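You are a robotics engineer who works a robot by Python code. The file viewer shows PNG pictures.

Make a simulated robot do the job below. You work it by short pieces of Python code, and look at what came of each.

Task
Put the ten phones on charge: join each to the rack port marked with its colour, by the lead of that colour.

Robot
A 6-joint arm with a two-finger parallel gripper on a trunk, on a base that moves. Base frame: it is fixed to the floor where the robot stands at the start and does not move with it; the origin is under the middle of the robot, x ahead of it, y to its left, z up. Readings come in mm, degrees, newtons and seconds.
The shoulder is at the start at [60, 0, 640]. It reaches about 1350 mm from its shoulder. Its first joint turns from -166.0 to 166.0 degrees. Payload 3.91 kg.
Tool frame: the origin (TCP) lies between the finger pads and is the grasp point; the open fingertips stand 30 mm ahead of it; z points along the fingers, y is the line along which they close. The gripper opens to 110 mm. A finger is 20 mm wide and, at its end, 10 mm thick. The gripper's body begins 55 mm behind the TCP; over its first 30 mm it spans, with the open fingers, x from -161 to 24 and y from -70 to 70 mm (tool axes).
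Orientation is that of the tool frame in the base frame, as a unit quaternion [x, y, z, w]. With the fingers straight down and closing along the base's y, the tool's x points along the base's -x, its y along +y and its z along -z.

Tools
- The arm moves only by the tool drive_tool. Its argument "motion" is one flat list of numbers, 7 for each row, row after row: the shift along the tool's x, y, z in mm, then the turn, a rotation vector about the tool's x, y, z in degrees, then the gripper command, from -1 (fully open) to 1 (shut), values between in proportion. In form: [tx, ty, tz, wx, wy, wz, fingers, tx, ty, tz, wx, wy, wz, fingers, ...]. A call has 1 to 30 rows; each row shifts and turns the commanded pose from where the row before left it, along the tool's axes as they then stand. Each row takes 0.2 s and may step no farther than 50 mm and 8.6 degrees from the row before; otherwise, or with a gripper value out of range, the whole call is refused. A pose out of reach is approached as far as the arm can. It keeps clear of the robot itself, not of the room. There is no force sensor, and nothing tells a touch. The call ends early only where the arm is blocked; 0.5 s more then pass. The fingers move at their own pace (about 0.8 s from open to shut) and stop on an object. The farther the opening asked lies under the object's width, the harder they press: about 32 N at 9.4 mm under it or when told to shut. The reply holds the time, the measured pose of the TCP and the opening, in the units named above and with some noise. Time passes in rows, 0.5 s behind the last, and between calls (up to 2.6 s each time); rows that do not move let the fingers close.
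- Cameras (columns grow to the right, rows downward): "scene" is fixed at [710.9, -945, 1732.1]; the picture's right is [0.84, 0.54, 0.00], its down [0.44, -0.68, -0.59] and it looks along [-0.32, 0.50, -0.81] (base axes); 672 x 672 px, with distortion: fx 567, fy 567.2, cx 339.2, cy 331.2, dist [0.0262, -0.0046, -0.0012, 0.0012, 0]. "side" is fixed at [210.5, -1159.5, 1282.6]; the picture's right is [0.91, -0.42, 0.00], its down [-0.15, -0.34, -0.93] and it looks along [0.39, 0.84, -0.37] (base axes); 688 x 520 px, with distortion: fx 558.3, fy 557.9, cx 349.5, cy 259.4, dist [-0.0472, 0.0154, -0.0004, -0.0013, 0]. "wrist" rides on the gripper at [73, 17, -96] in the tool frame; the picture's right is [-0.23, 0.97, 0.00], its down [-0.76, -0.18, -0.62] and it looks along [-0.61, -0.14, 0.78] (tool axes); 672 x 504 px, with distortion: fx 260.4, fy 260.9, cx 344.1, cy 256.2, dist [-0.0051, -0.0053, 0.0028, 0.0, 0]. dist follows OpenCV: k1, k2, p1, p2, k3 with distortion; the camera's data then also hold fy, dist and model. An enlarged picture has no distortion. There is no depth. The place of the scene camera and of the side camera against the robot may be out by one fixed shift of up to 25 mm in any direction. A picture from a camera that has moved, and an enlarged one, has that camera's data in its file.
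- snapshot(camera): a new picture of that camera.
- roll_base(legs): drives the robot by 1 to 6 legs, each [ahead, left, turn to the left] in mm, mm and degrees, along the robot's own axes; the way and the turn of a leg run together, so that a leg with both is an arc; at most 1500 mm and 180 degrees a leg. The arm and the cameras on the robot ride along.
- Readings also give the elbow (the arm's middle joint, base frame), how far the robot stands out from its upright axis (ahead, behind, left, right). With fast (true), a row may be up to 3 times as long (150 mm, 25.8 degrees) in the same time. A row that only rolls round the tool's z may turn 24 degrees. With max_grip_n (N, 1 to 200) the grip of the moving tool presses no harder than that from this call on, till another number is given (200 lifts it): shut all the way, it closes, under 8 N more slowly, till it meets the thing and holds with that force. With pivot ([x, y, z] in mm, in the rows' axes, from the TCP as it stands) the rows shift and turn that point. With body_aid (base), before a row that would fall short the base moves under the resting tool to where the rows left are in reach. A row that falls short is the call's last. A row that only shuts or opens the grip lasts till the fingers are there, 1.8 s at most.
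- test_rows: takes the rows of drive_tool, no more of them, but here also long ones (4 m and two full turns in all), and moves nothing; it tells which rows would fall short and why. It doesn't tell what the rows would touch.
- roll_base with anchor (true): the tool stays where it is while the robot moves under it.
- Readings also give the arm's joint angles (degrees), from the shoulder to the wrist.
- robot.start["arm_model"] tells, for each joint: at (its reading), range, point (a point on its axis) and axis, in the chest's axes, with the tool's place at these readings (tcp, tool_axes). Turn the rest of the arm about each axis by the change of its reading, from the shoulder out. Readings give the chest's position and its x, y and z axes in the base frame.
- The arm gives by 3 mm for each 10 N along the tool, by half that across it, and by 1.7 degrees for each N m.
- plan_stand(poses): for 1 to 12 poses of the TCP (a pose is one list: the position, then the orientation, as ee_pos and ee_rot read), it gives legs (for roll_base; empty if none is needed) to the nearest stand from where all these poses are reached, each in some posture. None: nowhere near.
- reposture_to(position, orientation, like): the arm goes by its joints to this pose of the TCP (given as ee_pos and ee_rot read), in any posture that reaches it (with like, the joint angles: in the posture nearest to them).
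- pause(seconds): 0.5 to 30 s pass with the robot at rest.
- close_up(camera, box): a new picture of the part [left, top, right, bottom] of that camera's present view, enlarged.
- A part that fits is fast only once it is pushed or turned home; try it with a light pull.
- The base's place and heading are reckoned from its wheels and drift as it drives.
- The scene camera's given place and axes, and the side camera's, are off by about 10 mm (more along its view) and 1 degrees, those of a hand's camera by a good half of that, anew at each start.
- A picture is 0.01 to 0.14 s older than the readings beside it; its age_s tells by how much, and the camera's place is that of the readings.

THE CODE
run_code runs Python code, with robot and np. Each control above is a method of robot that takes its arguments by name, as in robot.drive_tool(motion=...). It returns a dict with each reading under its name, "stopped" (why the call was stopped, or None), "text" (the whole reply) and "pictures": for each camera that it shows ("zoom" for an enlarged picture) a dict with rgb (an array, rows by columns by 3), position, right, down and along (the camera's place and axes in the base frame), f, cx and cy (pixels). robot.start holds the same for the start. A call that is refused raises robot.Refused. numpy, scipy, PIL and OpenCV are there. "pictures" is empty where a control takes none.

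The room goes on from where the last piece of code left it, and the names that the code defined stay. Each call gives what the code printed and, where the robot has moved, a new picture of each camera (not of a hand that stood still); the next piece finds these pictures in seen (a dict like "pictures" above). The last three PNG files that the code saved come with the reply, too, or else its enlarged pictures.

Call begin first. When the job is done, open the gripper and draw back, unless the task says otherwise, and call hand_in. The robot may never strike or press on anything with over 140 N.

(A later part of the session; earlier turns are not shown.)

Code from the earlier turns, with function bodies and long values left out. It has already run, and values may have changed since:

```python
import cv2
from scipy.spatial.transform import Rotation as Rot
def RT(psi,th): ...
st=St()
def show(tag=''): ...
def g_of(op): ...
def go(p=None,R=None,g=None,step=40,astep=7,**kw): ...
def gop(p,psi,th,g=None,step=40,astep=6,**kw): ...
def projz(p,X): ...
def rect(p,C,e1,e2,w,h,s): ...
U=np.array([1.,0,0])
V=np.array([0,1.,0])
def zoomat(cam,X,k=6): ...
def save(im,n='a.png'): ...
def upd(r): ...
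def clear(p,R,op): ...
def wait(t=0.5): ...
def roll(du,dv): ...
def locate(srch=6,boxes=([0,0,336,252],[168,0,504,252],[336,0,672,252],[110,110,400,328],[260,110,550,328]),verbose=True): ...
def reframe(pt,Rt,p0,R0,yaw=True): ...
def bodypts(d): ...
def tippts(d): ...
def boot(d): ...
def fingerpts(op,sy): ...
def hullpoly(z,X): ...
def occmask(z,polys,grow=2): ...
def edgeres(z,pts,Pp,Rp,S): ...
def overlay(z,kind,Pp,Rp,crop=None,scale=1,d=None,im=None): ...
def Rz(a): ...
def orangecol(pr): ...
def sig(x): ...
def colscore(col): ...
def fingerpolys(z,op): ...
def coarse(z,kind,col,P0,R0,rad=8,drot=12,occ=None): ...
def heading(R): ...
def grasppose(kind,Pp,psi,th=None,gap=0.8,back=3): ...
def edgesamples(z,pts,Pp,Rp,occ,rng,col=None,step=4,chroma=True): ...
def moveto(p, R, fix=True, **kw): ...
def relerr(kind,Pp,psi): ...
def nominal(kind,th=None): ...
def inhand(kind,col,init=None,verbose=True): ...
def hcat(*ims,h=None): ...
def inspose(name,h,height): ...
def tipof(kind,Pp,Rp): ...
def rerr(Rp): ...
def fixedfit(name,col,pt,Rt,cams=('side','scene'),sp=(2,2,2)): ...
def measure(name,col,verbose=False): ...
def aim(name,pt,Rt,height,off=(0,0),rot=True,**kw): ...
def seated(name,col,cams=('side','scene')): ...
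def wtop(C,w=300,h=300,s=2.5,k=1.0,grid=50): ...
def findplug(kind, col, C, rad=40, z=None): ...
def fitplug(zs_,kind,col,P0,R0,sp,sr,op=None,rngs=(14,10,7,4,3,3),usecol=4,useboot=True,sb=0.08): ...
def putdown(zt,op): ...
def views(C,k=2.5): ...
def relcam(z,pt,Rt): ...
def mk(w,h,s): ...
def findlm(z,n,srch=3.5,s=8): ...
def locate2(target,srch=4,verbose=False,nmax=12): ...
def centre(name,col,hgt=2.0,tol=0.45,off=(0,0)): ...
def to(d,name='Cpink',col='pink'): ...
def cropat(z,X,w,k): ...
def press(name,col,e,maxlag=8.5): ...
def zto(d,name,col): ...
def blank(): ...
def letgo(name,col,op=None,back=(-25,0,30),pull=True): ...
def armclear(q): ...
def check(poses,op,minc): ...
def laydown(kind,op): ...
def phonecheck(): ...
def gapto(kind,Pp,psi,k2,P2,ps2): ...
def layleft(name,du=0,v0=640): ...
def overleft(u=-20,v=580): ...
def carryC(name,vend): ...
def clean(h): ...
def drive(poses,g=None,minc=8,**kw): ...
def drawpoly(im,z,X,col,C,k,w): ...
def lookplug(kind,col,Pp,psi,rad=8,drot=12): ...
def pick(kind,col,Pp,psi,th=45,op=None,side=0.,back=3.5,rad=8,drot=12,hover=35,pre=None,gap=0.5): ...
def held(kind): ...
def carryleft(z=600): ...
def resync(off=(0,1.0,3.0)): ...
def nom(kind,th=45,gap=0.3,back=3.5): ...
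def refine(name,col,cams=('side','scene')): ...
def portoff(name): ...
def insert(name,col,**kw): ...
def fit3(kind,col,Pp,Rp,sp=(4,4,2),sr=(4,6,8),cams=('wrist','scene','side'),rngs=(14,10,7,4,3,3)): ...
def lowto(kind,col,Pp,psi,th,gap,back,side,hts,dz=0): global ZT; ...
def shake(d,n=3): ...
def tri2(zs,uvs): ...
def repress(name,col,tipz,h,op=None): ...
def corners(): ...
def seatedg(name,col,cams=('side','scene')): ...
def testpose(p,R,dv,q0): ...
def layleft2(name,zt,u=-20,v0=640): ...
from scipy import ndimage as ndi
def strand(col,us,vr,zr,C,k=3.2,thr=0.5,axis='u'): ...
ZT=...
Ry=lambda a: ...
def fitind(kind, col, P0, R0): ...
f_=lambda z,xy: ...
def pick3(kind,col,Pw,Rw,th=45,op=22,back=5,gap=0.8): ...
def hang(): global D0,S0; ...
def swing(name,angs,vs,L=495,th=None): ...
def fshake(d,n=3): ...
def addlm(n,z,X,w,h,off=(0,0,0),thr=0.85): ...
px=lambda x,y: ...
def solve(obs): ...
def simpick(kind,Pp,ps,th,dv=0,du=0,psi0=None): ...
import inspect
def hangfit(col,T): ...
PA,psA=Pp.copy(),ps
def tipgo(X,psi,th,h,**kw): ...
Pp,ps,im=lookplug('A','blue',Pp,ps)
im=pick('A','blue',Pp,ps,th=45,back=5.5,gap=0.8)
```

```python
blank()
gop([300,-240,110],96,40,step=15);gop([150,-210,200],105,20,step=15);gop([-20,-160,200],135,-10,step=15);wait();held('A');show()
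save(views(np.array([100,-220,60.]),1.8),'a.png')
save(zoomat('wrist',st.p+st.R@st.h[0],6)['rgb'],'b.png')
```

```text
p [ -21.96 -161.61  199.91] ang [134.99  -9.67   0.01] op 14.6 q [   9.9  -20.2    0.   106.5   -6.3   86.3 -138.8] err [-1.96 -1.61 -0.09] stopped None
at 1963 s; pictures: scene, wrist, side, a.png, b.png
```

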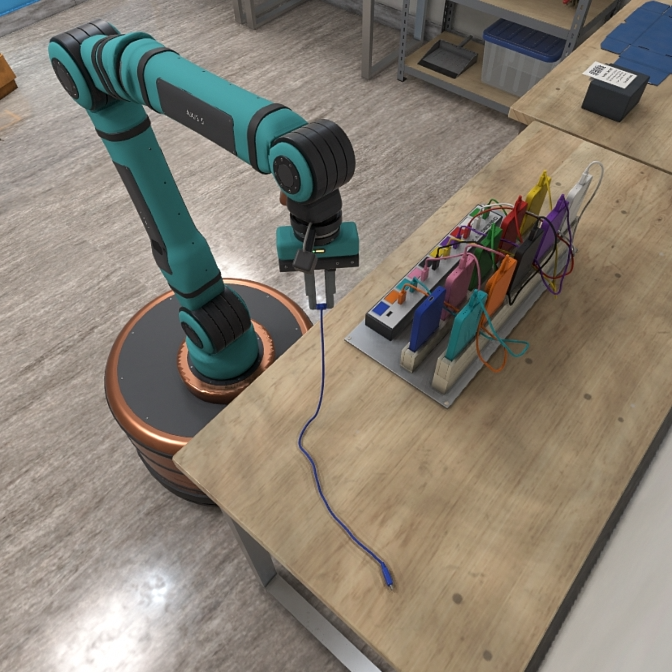

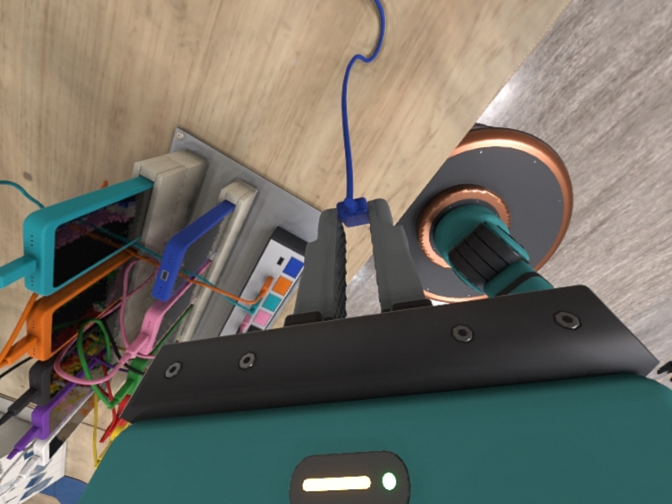

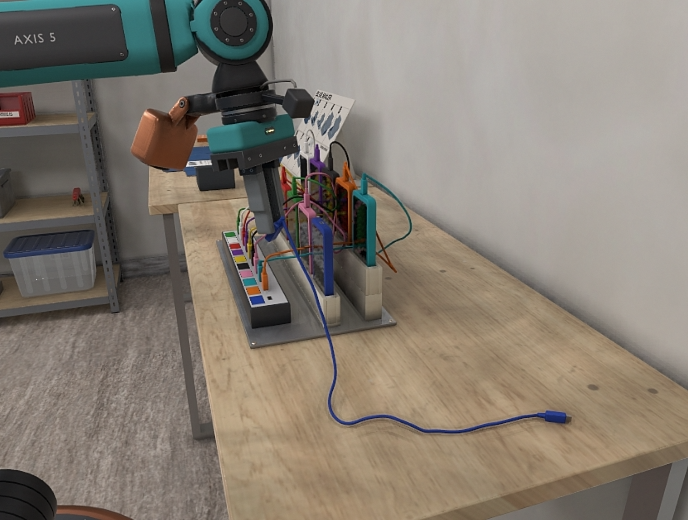

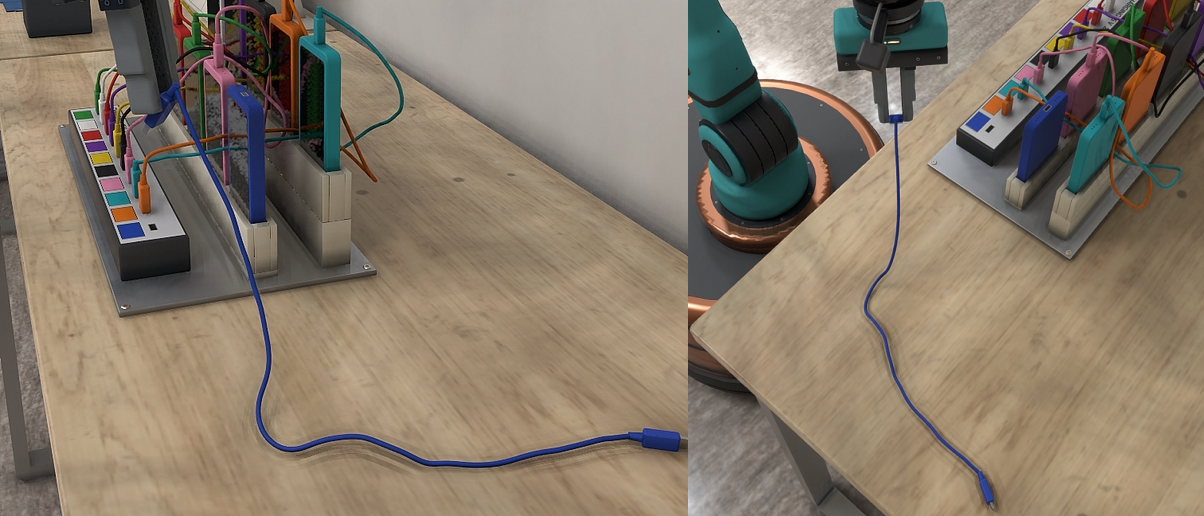

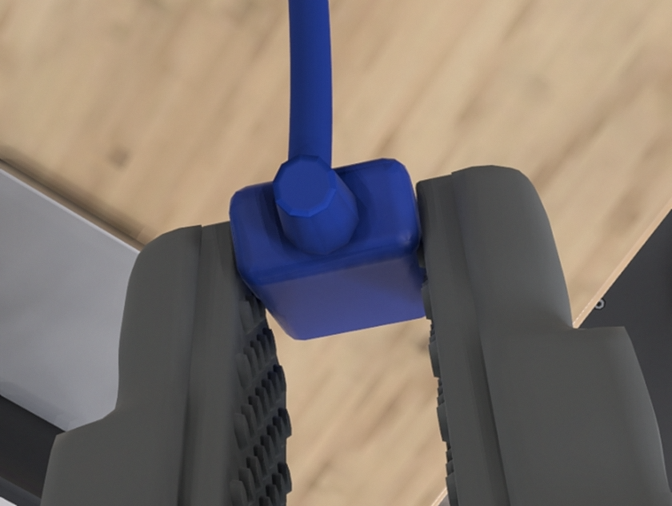

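```python
blank()
gop([-45,-30,160],180,-45,step=12);wait();held('A');show()
pt,Rt=locate2('Ablue',srch=6,verbose=True)
st.h=st.h0=nom('A',45,0.8,7.0)
h,im=inhand('A','blue',st.h,False);save(im,'a.png');st.h=h;corners();print(h[0],nom('A',45,0.8,7.0)[0])
save(views(np.array([230,-320,ZT]),5),'b.png')
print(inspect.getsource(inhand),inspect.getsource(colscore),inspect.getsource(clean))
```

```text
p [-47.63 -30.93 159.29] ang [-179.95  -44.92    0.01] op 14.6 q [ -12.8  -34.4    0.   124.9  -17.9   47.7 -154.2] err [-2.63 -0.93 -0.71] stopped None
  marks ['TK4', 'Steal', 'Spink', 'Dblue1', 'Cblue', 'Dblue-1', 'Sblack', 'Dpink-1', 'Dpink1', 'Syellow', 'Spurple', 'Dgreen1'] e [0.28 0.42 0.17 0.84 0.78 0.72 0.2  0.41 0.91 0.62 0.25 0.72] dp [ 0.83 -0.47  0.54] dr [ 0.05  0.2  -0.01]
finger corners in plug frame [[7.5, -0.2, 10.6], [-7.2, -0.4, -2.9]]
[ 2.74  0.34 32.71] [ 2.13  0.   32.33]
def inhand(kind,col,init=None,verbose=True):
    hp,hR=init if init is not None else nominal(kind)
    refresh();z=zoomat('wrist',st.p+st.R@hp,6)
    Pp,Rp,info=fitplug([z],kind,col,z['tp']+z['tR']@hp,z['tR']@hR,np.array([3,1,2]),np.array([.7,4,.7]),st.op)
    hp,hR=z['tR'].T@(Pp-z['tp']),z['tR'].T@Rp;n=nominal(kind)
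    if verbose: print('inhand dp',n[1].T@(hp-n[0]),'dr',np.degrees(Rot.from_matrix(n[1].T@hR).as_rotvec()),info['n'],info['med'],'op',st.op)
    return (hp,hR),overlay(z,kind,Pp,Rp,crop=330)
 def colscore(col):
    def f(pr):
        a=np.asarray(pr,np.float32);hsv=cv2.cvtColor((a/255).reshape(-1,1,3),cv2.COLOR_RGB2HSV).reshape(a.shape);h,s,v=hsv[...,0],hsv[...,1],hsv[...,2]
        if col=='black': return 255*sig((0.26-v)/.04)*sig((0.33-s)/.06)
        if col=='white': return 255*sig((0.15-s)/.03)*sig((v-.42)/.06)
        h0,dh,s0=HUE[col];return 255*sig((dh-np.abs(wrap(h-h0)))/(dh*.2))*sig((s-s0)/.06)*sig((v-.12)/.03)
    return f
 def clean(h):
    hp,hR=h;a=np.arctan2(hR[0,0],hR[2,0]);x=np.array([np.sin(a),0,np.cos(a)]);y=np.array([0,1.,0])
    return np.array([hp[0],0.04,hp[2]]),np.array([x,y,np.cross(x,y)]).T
at 1967 s; pictures: scene, wrist, side, a.png, b.png
```

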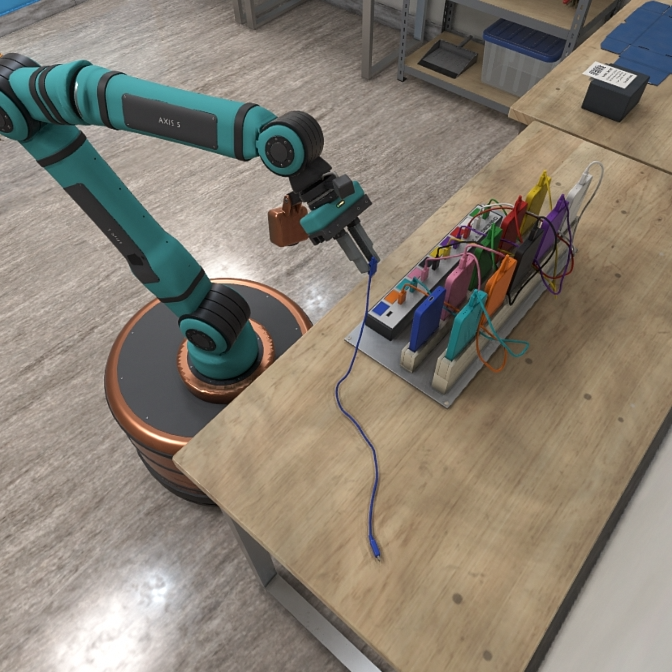

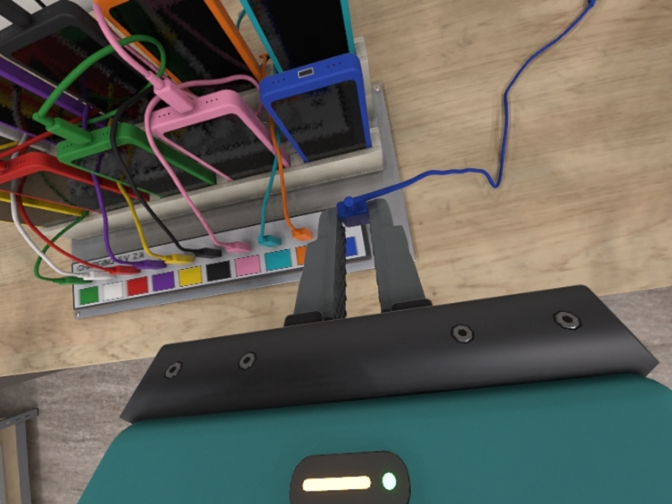

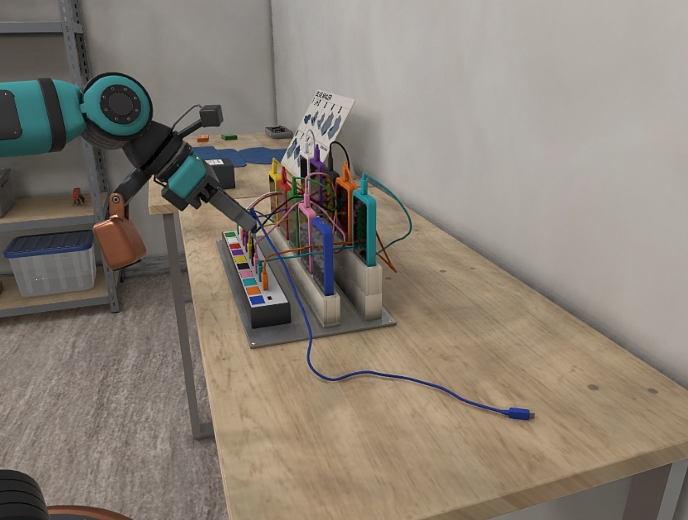

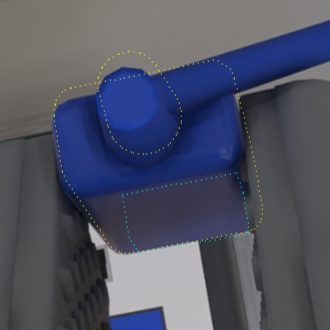

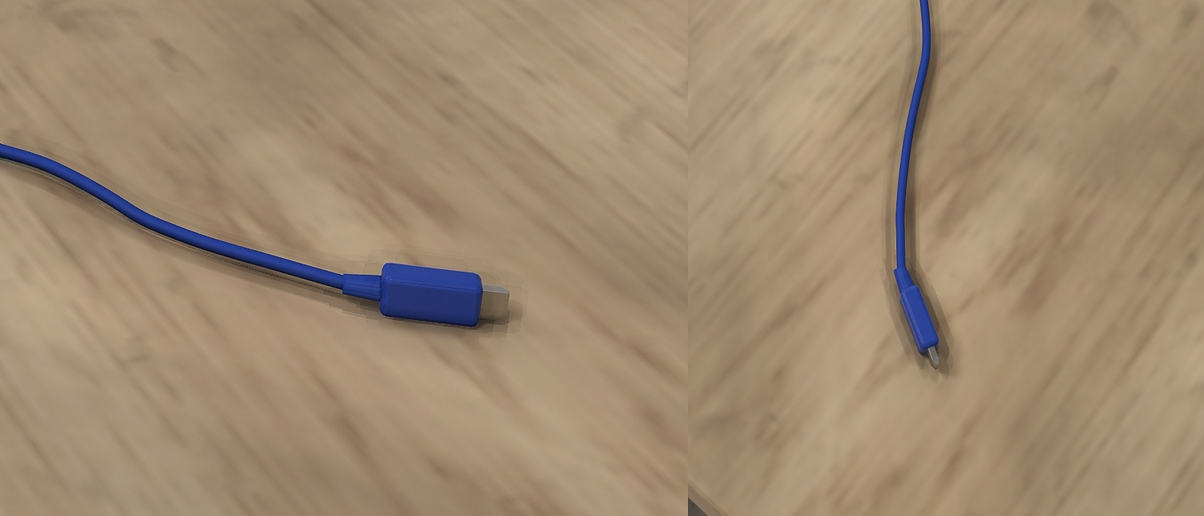

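```python
blank()
p,R=inspose('Ablue',st.h,45);go(p+[-5,0,0],RT(180,-45),step=8);wait()
pt,Rt=locate2('Ablue',verbose=True)
Pp=pt+Rt@st.h[0];Rp=Rt@st.h[1]
zs_=[relcam(zoomat('wrist',st.p+st.R@st.h[0],6),pt,Rt)]+[zoomat(c,Pp,6) for c in('side','scene')]
save(np.hstack([overlay(z,'A',Pp,Rp,crop=330 if k==0 else 200,scale=1.5 if k==0 else 2.475) for k,z in enumerate(zs_)]),'a.png');print(rerr(Rp))
```

```text
marks ['TK3', 'Steal', 'Spink', 'Sblack', 'Dpink1', 'Syellow', 'Spurple', 'Sred', 'T2', 'TV', 'Swhite', 'Sgreen'] e [0.56 0.4  0.3  0.07 0.43 0.65 0.26 0.9  2.09 1.11 0.25 0.61] dp [ 0.74 -0.51  1.38] dr [ 0.08  0.09 -0.02]
[ 0.19  2.47 -0.63]
at 1970 s; pictures: scene, wrist, side, a.png
```

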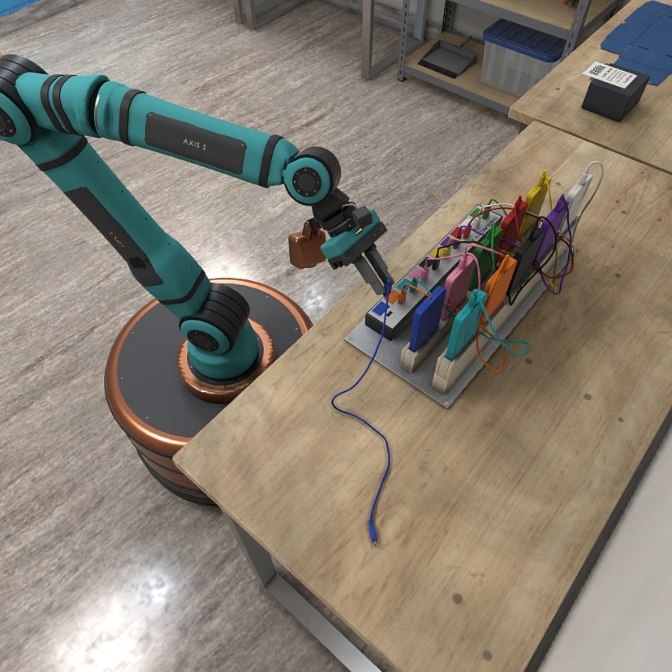

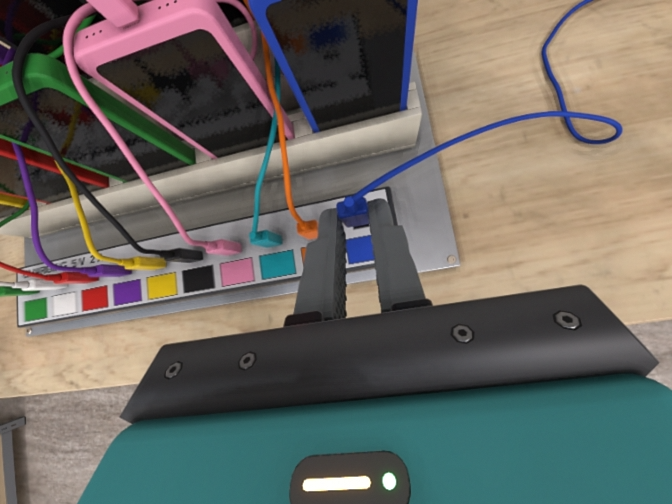

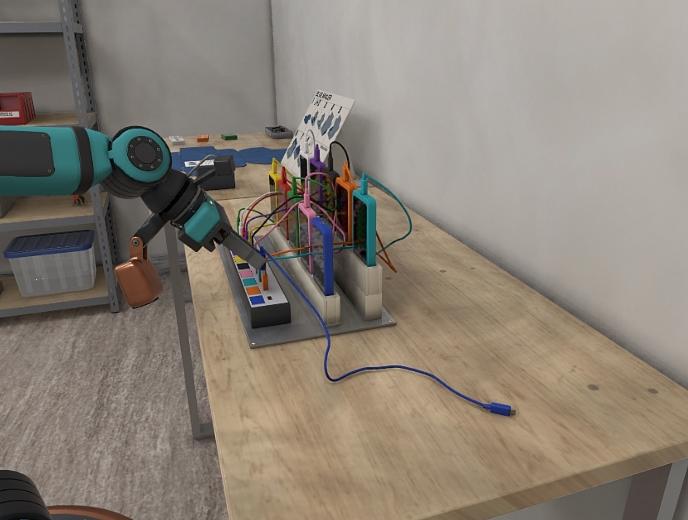

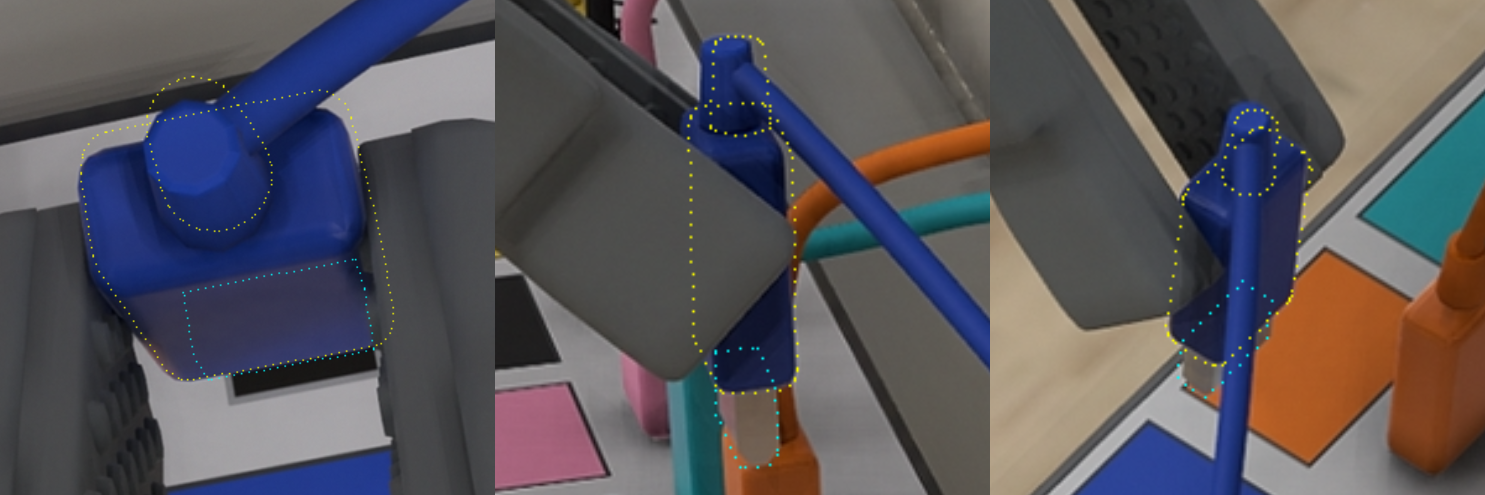

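```python
blank()
def refine2(name,col,Pp,Rp,pt,Rt,masks,rngs=(6,4,3,3,2,2)):
    kind=name[0]
    zs_=[relcam(zoomat('wrist',st.p+st.R@(Rt.T@(Pp-pt)),6),pt,Rt)]+[zoomat(c,Pp,6) for c in('side','scene')]
    zs_[0]['extra']=fingerpolys(zs_[0],st.op)
    for z in zs_[1:]: z['extra']=fingerpolys(dict(z,tp=pt,tR=Rt),st.op)[2:]
    for k,(z,m) in enumerate(zip(zs_,masks)):
        if m is None: continue
        sc=1.5 if k==0 else 2.475;c=projz(z,Pp)
        z['extra'].append((np.array(m,float)-[495*k+247.5,247.5])/sc+c)
    P2,R2,info=fitplug(zs_,kind,col,Pp,Rp,np.array([2,.15,1.]),np.array([.2,2,.2]),None,rngs=rngs,usecol=0)
    st.h=(Rt.T@(P2-pt),Rt.T@R2);print('  refine x',info['x'],info['ns'],info['med'])
    return np.hstack([overlay(z,kind,P2,R2,crop=330 if k==0 else 200,scale=1.5 if k==0 else 2.475) for k,z in enumerate(zs_)])
h=clean(st.h);B=pt+Rt@(h[0]+h[1]@np.array([14,0,0]));R1=Rt@nom('A',45)[1];P1=B-R1@np.array([14,0,0])
masks=[[(205,105),(420,-10),(470,-10),(470,20),(300,125),(262,160)],[(735,55),(765,55),(900,200),(870,220),(770,125)],[(1228,150),(1268,150),(1255,495),(1208,495)]]
im=refine2('Ablue','blue',P1,R1,pt,Rt,masks);save(im,'a.png');corners();print(st.h[0],rerr(Rt@st.h[1]))
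```

```text
refine x [-0.17  0.07  0.11  0.2  -0.28  0.01 -0.08 -0.09 -0.03] [53, 53, 51] 0.27
finger corners in plug frame [[7.3, -0.1, 10.2], [-6.9, -0.1, -3.8]]
[ 2.41  0.11 32.13] [ 0.01  0.55 -0.19]
at 1970 s; pictures: a.png
```

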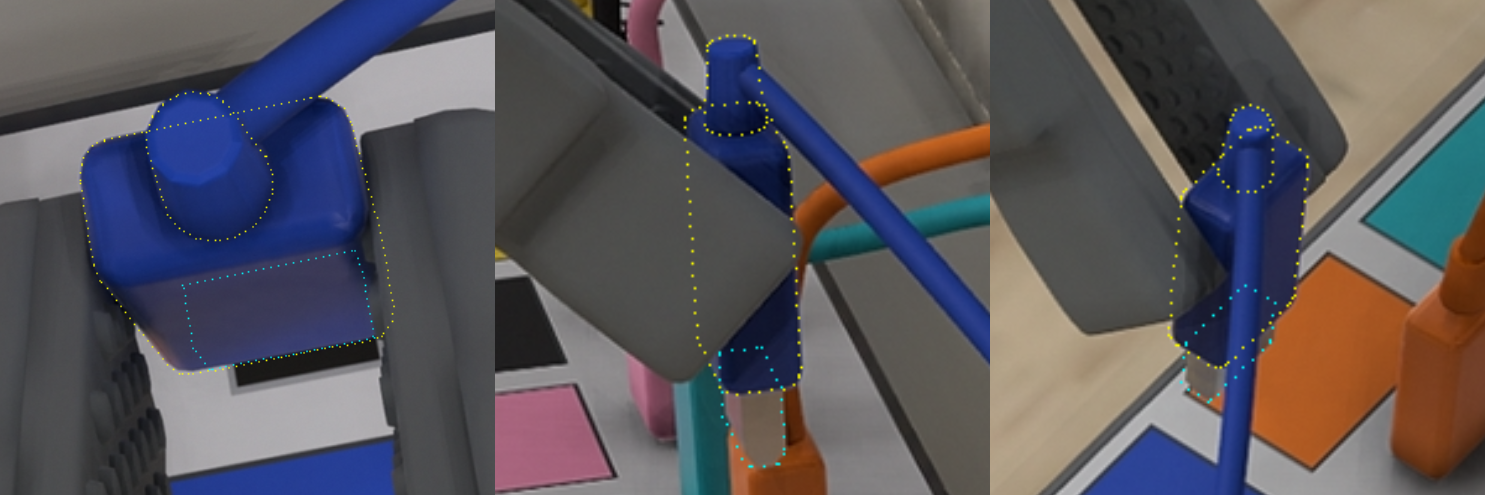

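```python
blank()
st.h0=st.h
p,R=inspose('Ablue',st.h,25);go(p,R,step=8);wait()
im=insert('Ablue','blue');save(im,'a.png');show()
```

```text
wrist: tip [-2.35 -1.95 24.98] rot [-0.    0.53 -0.2 ]
  wrist: tip [ 0.21 -0.58  7.9 ] rot [-0.04 -0.23  0.35]
  wrist: tip [0.13 0.24 3.63] rot [-0.04 -0.19  0.34]
  wrist: tip [0.04 0.97 1.87] rot [-0.05 -0.27  0.34]
  wrist: tip [-0.14  0.27  2.08] rot [-0.05 -0.29  0.36]
cmd -5.0  wrist: tip [-0.26 -0.3  -3.22] rot [-0.03 -0.68  0.38]
cmd -12.0  wrist: tip [-0.18 -0.33 -8.91] rot [ 0.07 -0.78  0.38]
cmd -14.0  wrist: tip [-0.17 -0.41 -8.88] rot [ 0.05 -1.11  0.42]
cmd -7.2  wrist: tip [-0.31 -0.48 -8.68] rot [-0.11 -0.29  0.36]
seated? Ablue tip [ 0.06  0.19 -9.1 ] rot [ 1.   -0.83  0.21] 187 0.2
 p [-63.19   0.24  71.17] ang [-179.48  -45.85   -0.04] op 22.7 q [ -20.7  -34.9    0.   134.6  -28.6   41.2 -138.8] err [-3.29 -1.38 -0.77] stopped None
at 1987 s; pictures: scene, wrist, side, a.png
```

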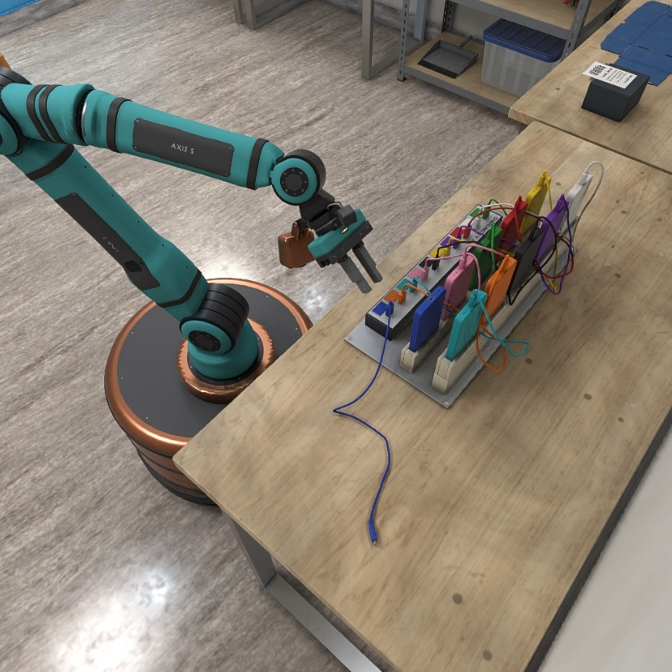

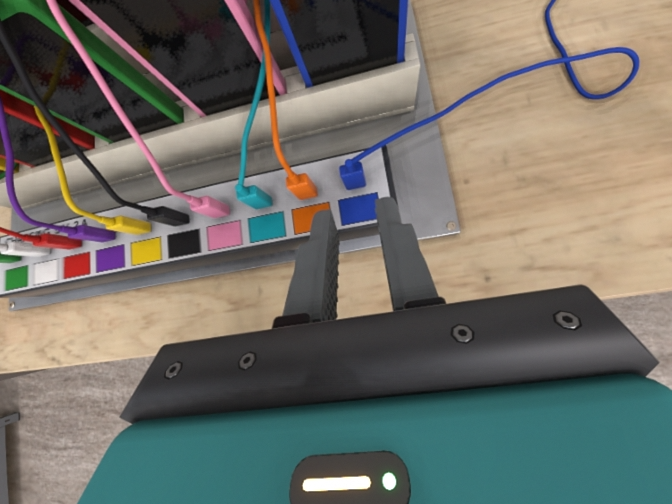

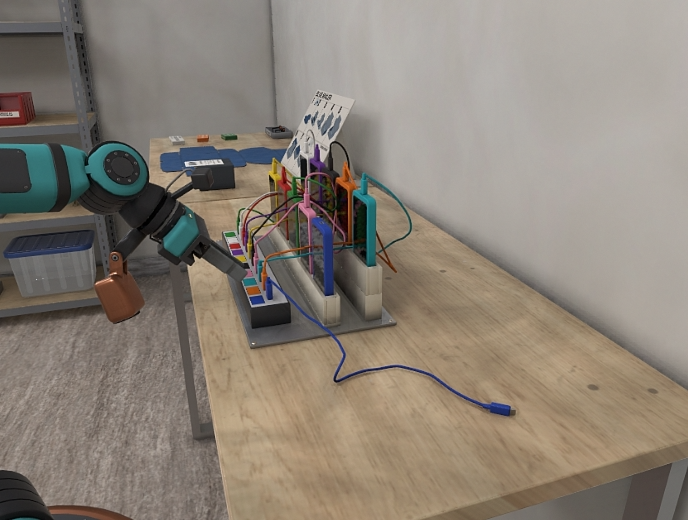

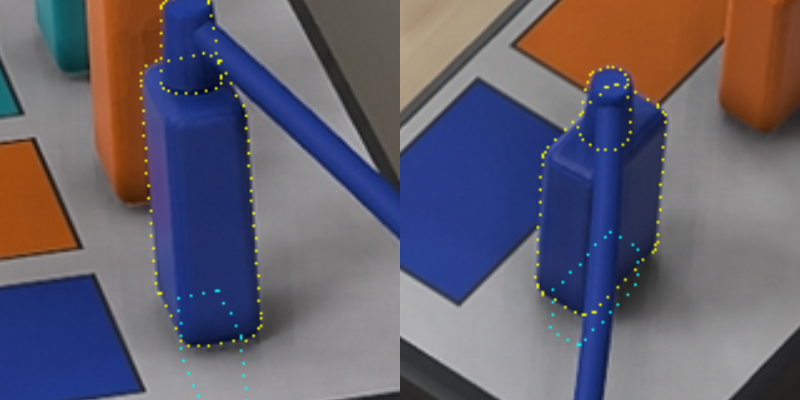

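```python
blank()
X=np.array([215,-315,ZT+6.2]);zs_=[zoomat(c,X,6) for c in('side','scene')]
cs=colscore('blue');pts=[]
for z in zs_:
    m=cs(z['rgb'])>128;m=cv2.morphologyEx(m.astype(np.uint8),cv2.MORPH_OPEN,cv2.getStructuringElement(cv2.MORPH_ELLIPSE,(19,19) if z is zs_[1] else (25,25)))
    j,i=ndi.center_of_mass(m);pts.append((i,j))
X=tri2(zs_,pts);print(X)
Rx90=Rot.from_rotvec([np.pi/2,0,0]).as_matrix()
P2,R2,info=fitplug(zs_,'C','blue',X,Rz(-45)@Rx90,np.array([5,5,5.]),np.array([5,15,5.]),None,rngs=(20,14,10,7,4,3),usecol=4)
print(P2,heading(R2),R2,info['med']);save(np.hstack([overlay(z,'C',P2,R2,crop=220,scale=2.5) for z in zs_]),'a.png')
```

```text
[ 217.99 -329.76  -36.01]
[ 220.29 -331.84  -36.3 ] -39.93372981185514 [[ 0.77 -0.02 -0.64]
 [-0.64 -0.03 -0.77]
 [ 0.    1.   -0.03]] 0.14
at 1987 s; pictures: a.png
```

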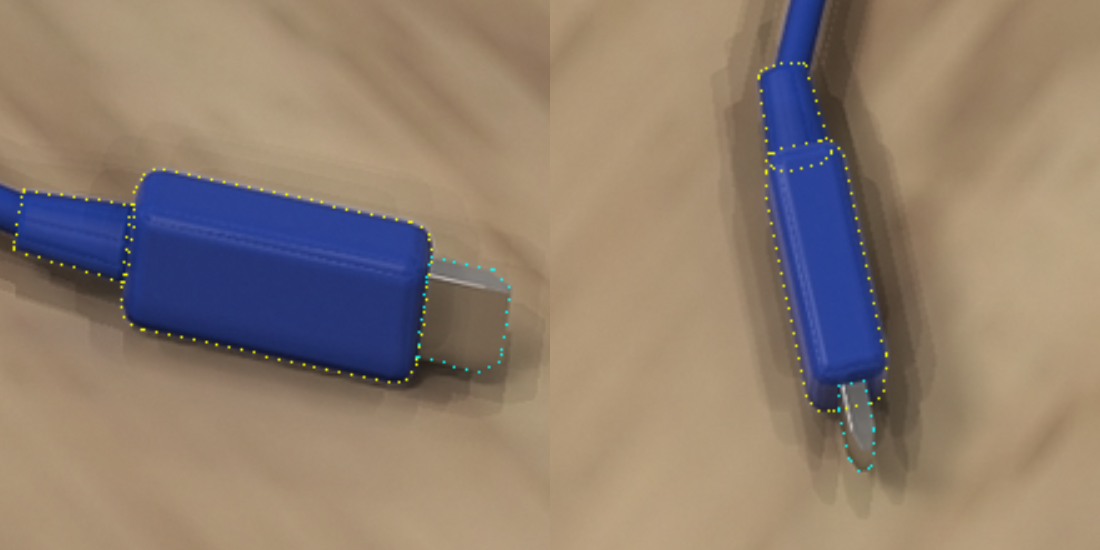

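```python
blank()
PC=P2.copy();n=Rz(-40)@np.array([0,1,0.])
gop([-70,0,200],180,-30,g=g_of(50));gop([20,-200,220],45,0);tipgo(PC[:2]+14*n[:2],-40,0,60);wait()
go(st.cp+[0,0,-(st.p[2]-30-ZT)+12]+np.r_[(PC+14*n-st.p)[:2],0],step=10,minc=0);wait();show();print(st.p[2]-30-ZT)
i1=zoomat('side',PC,6)['rgb'];w1=zoomat('wrist',PC,3)['rgb']
go(st.cp+n*16,step=3,minc=0);wait()
i2=zoomat('side',PC,6)['rgb'];w2=zoomat('wrist',PC+8*n,3)['rgb']
save(np.hstack([i1,i2]),'a.png');save(np.hstack([w1,w2]),'b.png')
```

```text
p [ 230.3  -319.63   -0.69] ang [-39.92  -0.18  -0.08] op 49.6 q [23.6 10.3  0.  96.7 -0.1 73.  22.4] err [-1.53 -0.67 -3.03] stopped None
11.512785841135454
at 2003 s; pictures: scene, wrist, side, a.png, b.png
```

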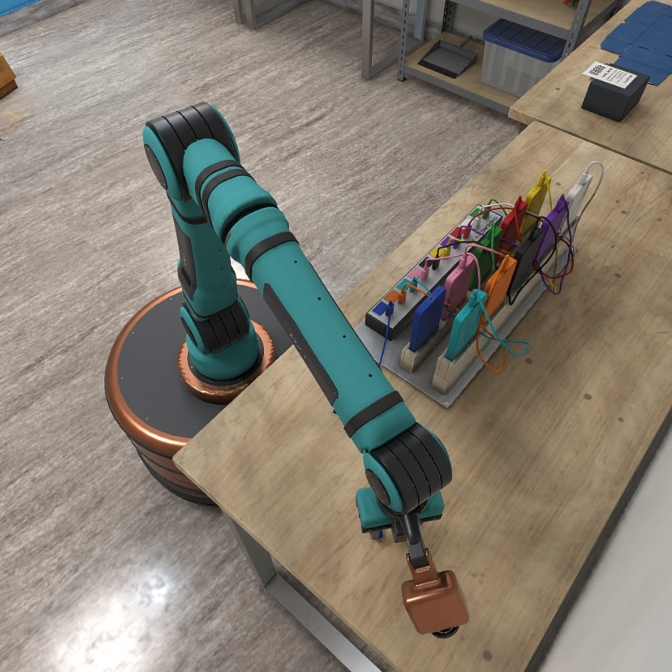

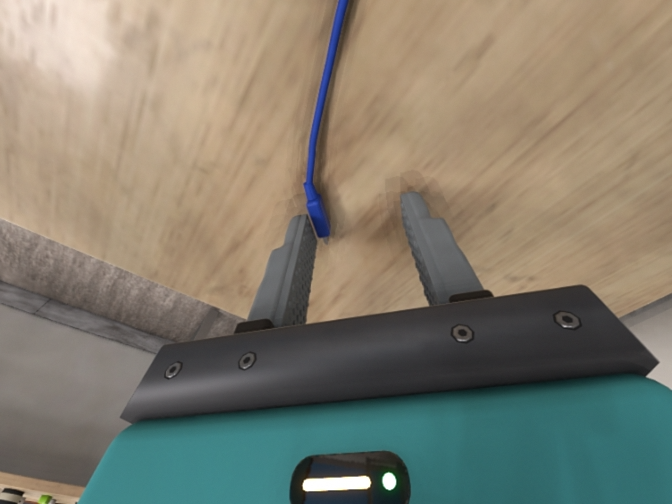

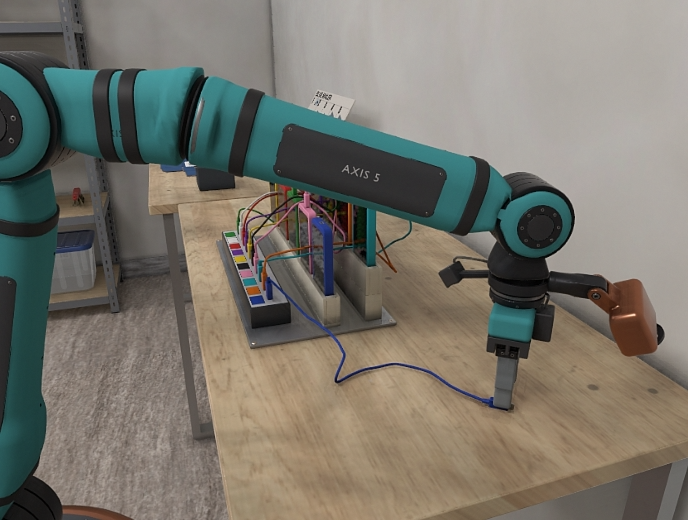

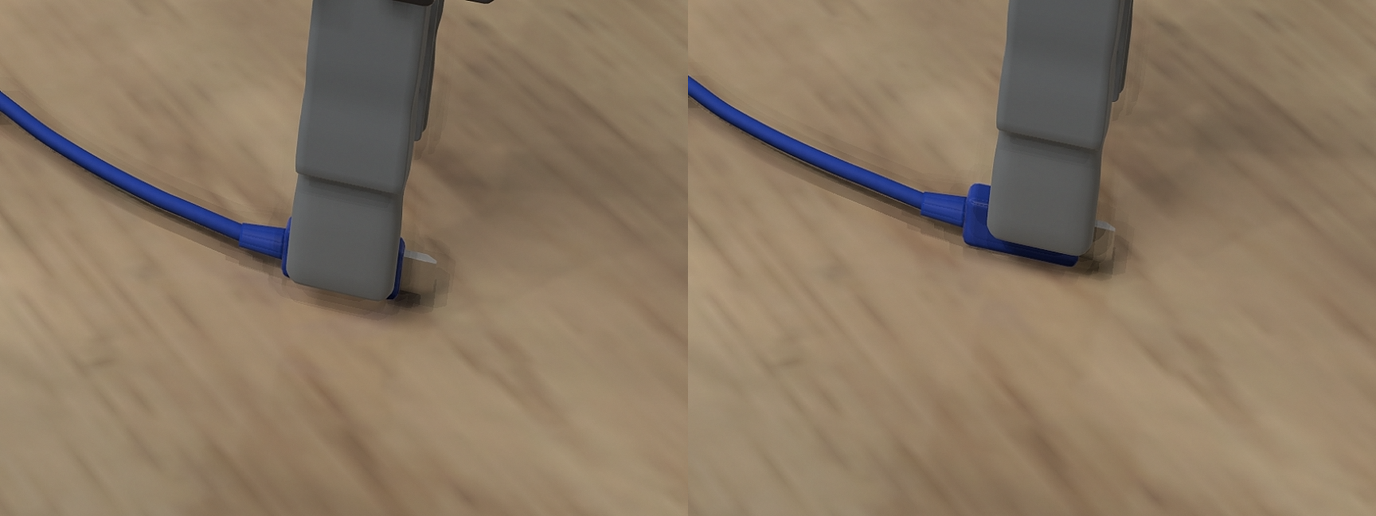

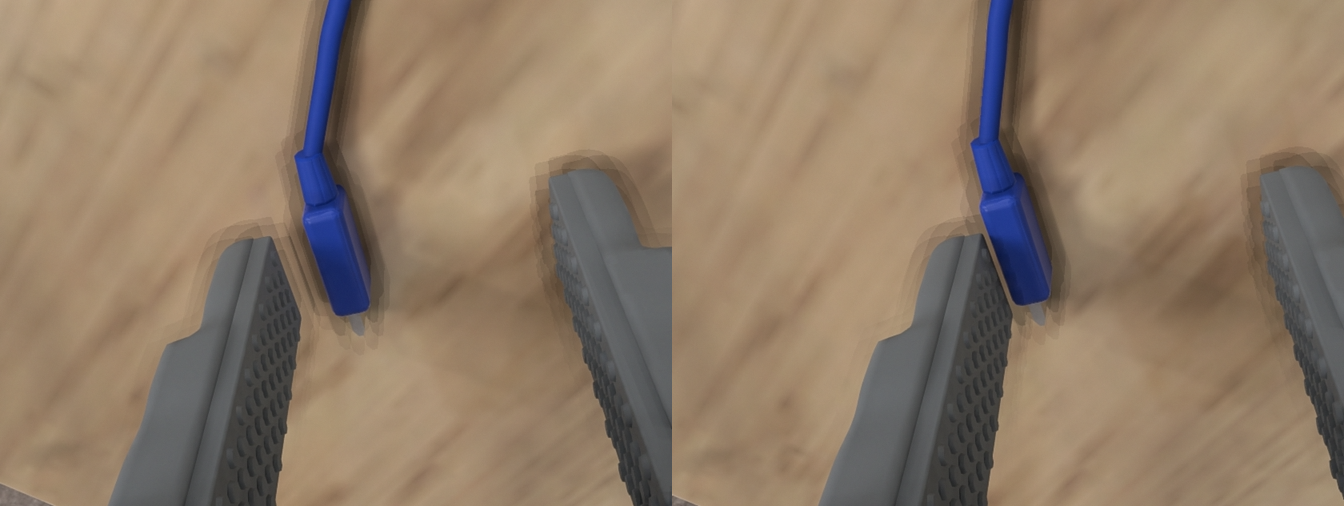

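```python
blank()
go(st.cp+n*5+[0,0,2.6],step=1.5,minc=0);go(st.cp+n*9+[0,0,0.8],step=2,minc=0);wait()
i2=zoomat('side',PC+15*n,6)['rgb'];w2=zoomat('wrist',PC+20*n,3)['rgb']
save(hcat(i2,w2),'a.png');show()
```

```text
p [ 250.4  -297.42    3.2 ] ang [-39.97  -0.19  -0.1 ] op 49.6 q [21.3 11.3  0.  95.  -0.1 73.6 24.7] err [-0.71 -1.45 -2.54] stopped None
at 2006 s; pictures: scene, wrist, side, a.png
```

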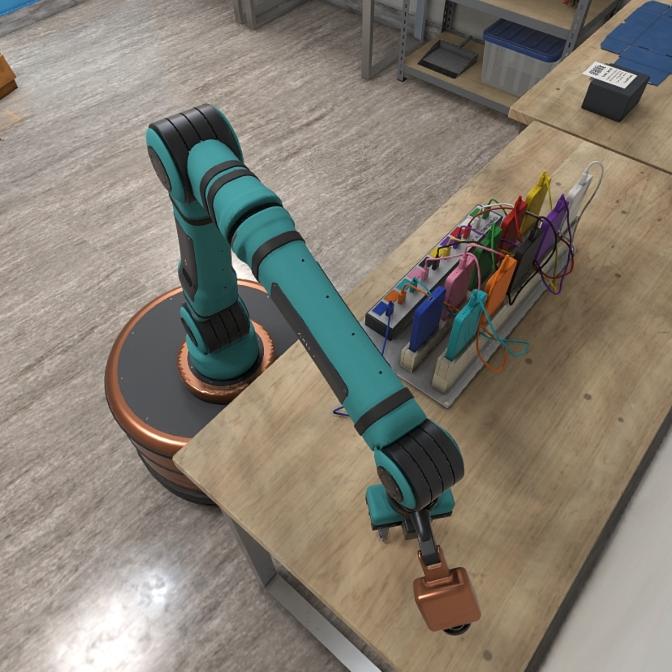

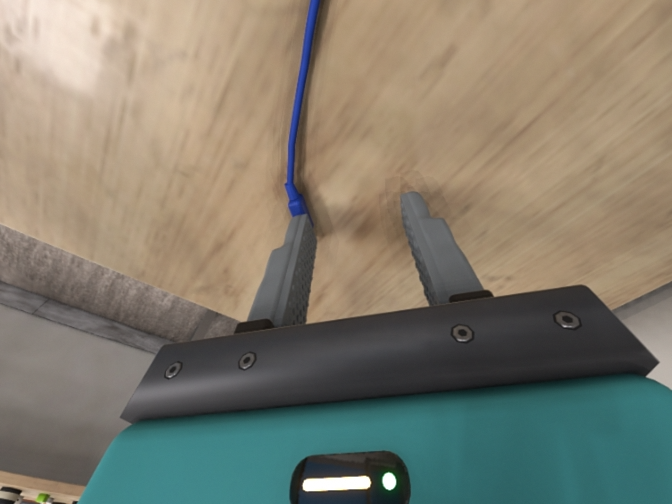

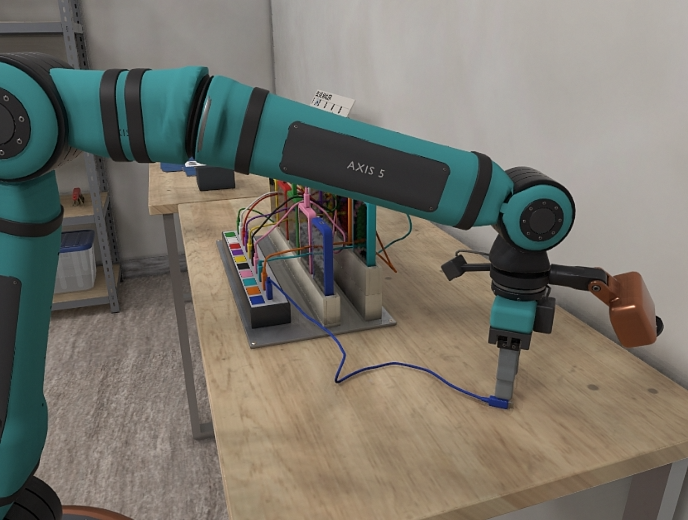

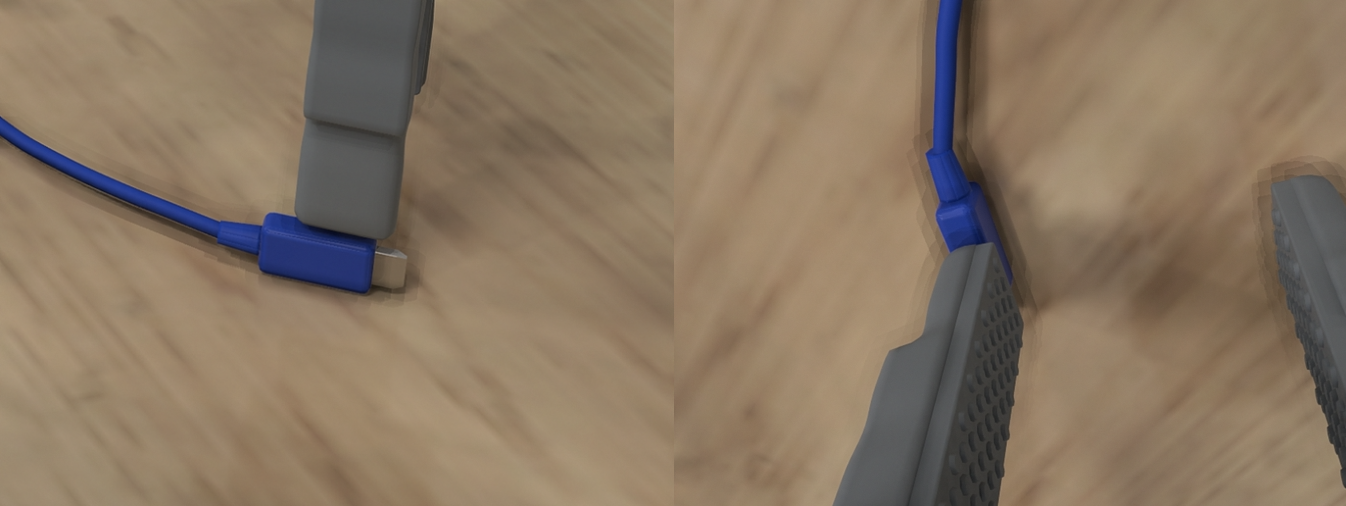

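```python
blank()
go(st.cp-n*3,step=2,minc=0);wait();print(st.p[2]-30-ZT)
go(st.cp+[0,0,-2.2],step=1.5,minc=0);wait();print(st.p[2]-30-ZT,st.p-st.cp)
w1=zoomat('wrist',PC+10*n,4)['rgb']
go(st.cp-n*7,step=1.5,minc=0);wait();w2=zoomat('wrist',PC+10*n,4)['rgb'];print(st.p[2]-30-ZT,st.p-st.cp)
go(st.cp-n*7,step=1.5,minc=0);wait();print(st.p[2]-30-ZT,st.p-st.cp)
go(st.cp+[0,0,25],step=5,minc=0);wait()
i2=zoomat('side',PC+5*n,6)['rgb'];w3=zoomat('wrist',PC+5*n,4)['rgb']
save(np.hstack([w1,w2]),'a.png');save(hcat(i2,w3),'b.png');show()
```

```text
14.240138892411736
13.234867423839617 [-1.67 -1.62 -2.51]
13.654267356868175 [-1.63 -1.33 -2.09]
13.4480916353195 [-0.53 -0.43 -2.3 ]
 p [ 239.35 -309.71   25.87] ang [-39.95  -0.29  -0.09] op 49.6 q [22.7 10.3  0.  93.9 -0.1 75.8 23.3] err [-0.84 -0.72 -2.68] stopped None
at 2014 s; pictures: scene, wrist, side, a.png, b.png
```

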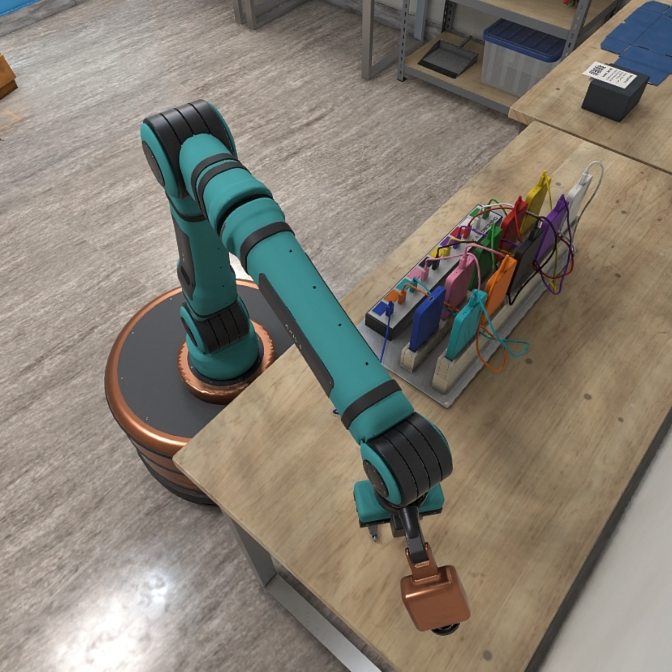

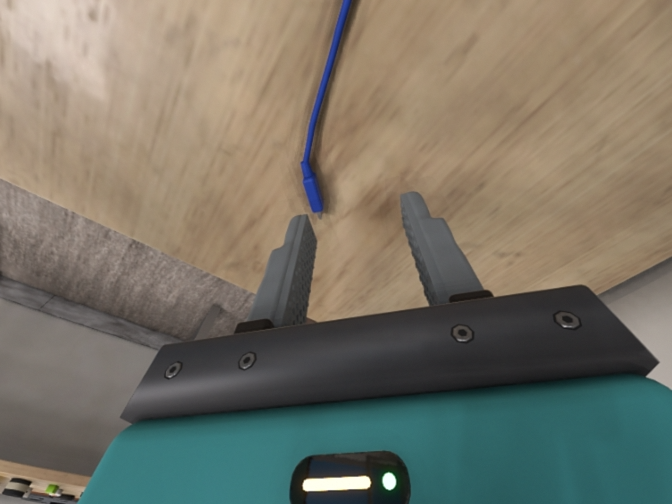

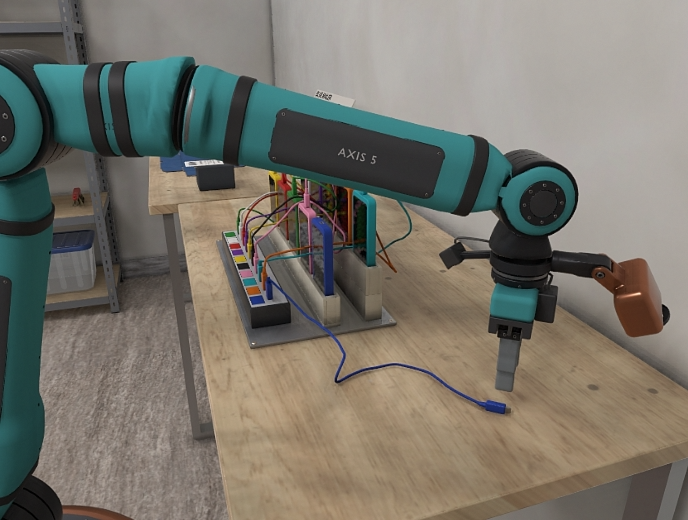

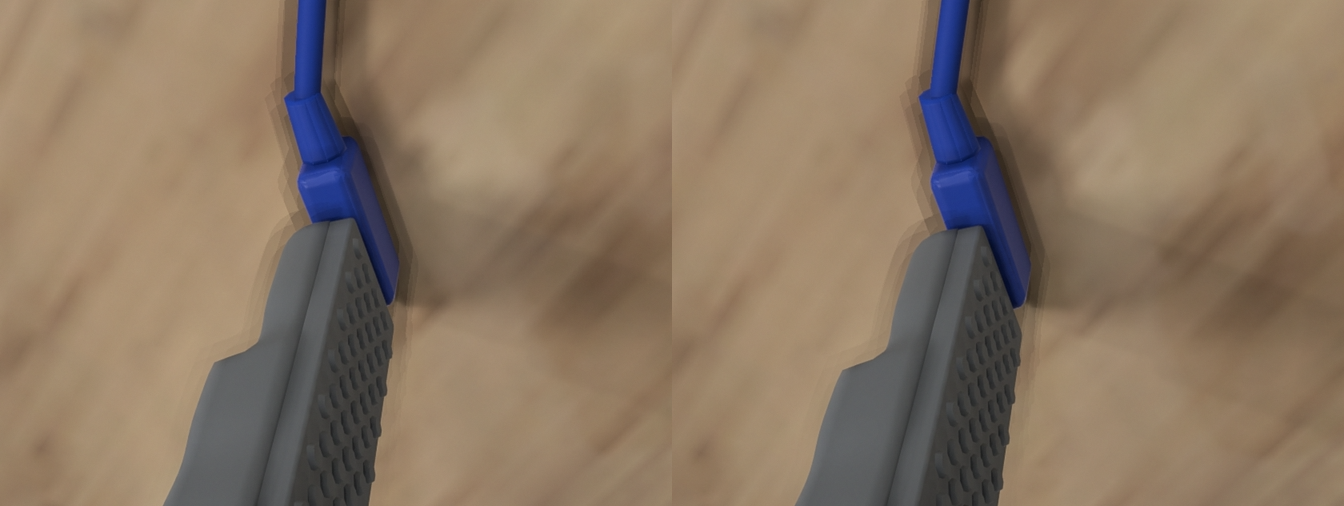

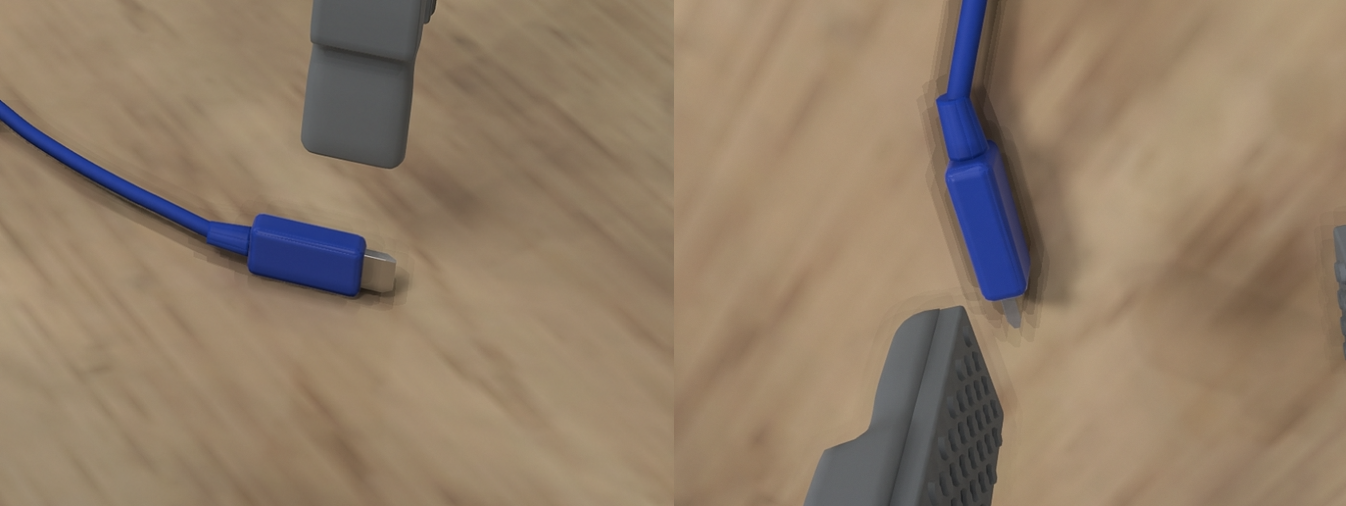

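```python
blank()
C0=np.array([205,-305,ZT+4.]);z=zoomat('wrist',C0,2)
im=rect(z,C0,-V,-U,100,100,7)
for u in range(160,251,10):
    for v in range(-350,-259,10): cv2.drawMarker(im,(int((C0[1]+50-v)*7),int((C0[0]+50-u)*7)),(255,255,255),0,5,1)
    cv2.putText(im,str(u),(2,int((C0[0]+50-u)*7)+4),0,0.45,(255,255,0),1)
for v in range(-350,-259,10): cv2.putText(im,str(v),(int((C0[1]+50-v)*7)-16,14),0,0.45,(255,255,0),1)
save(im,'a.png')
```

```text
at 2014 s; pictures: a.png
```

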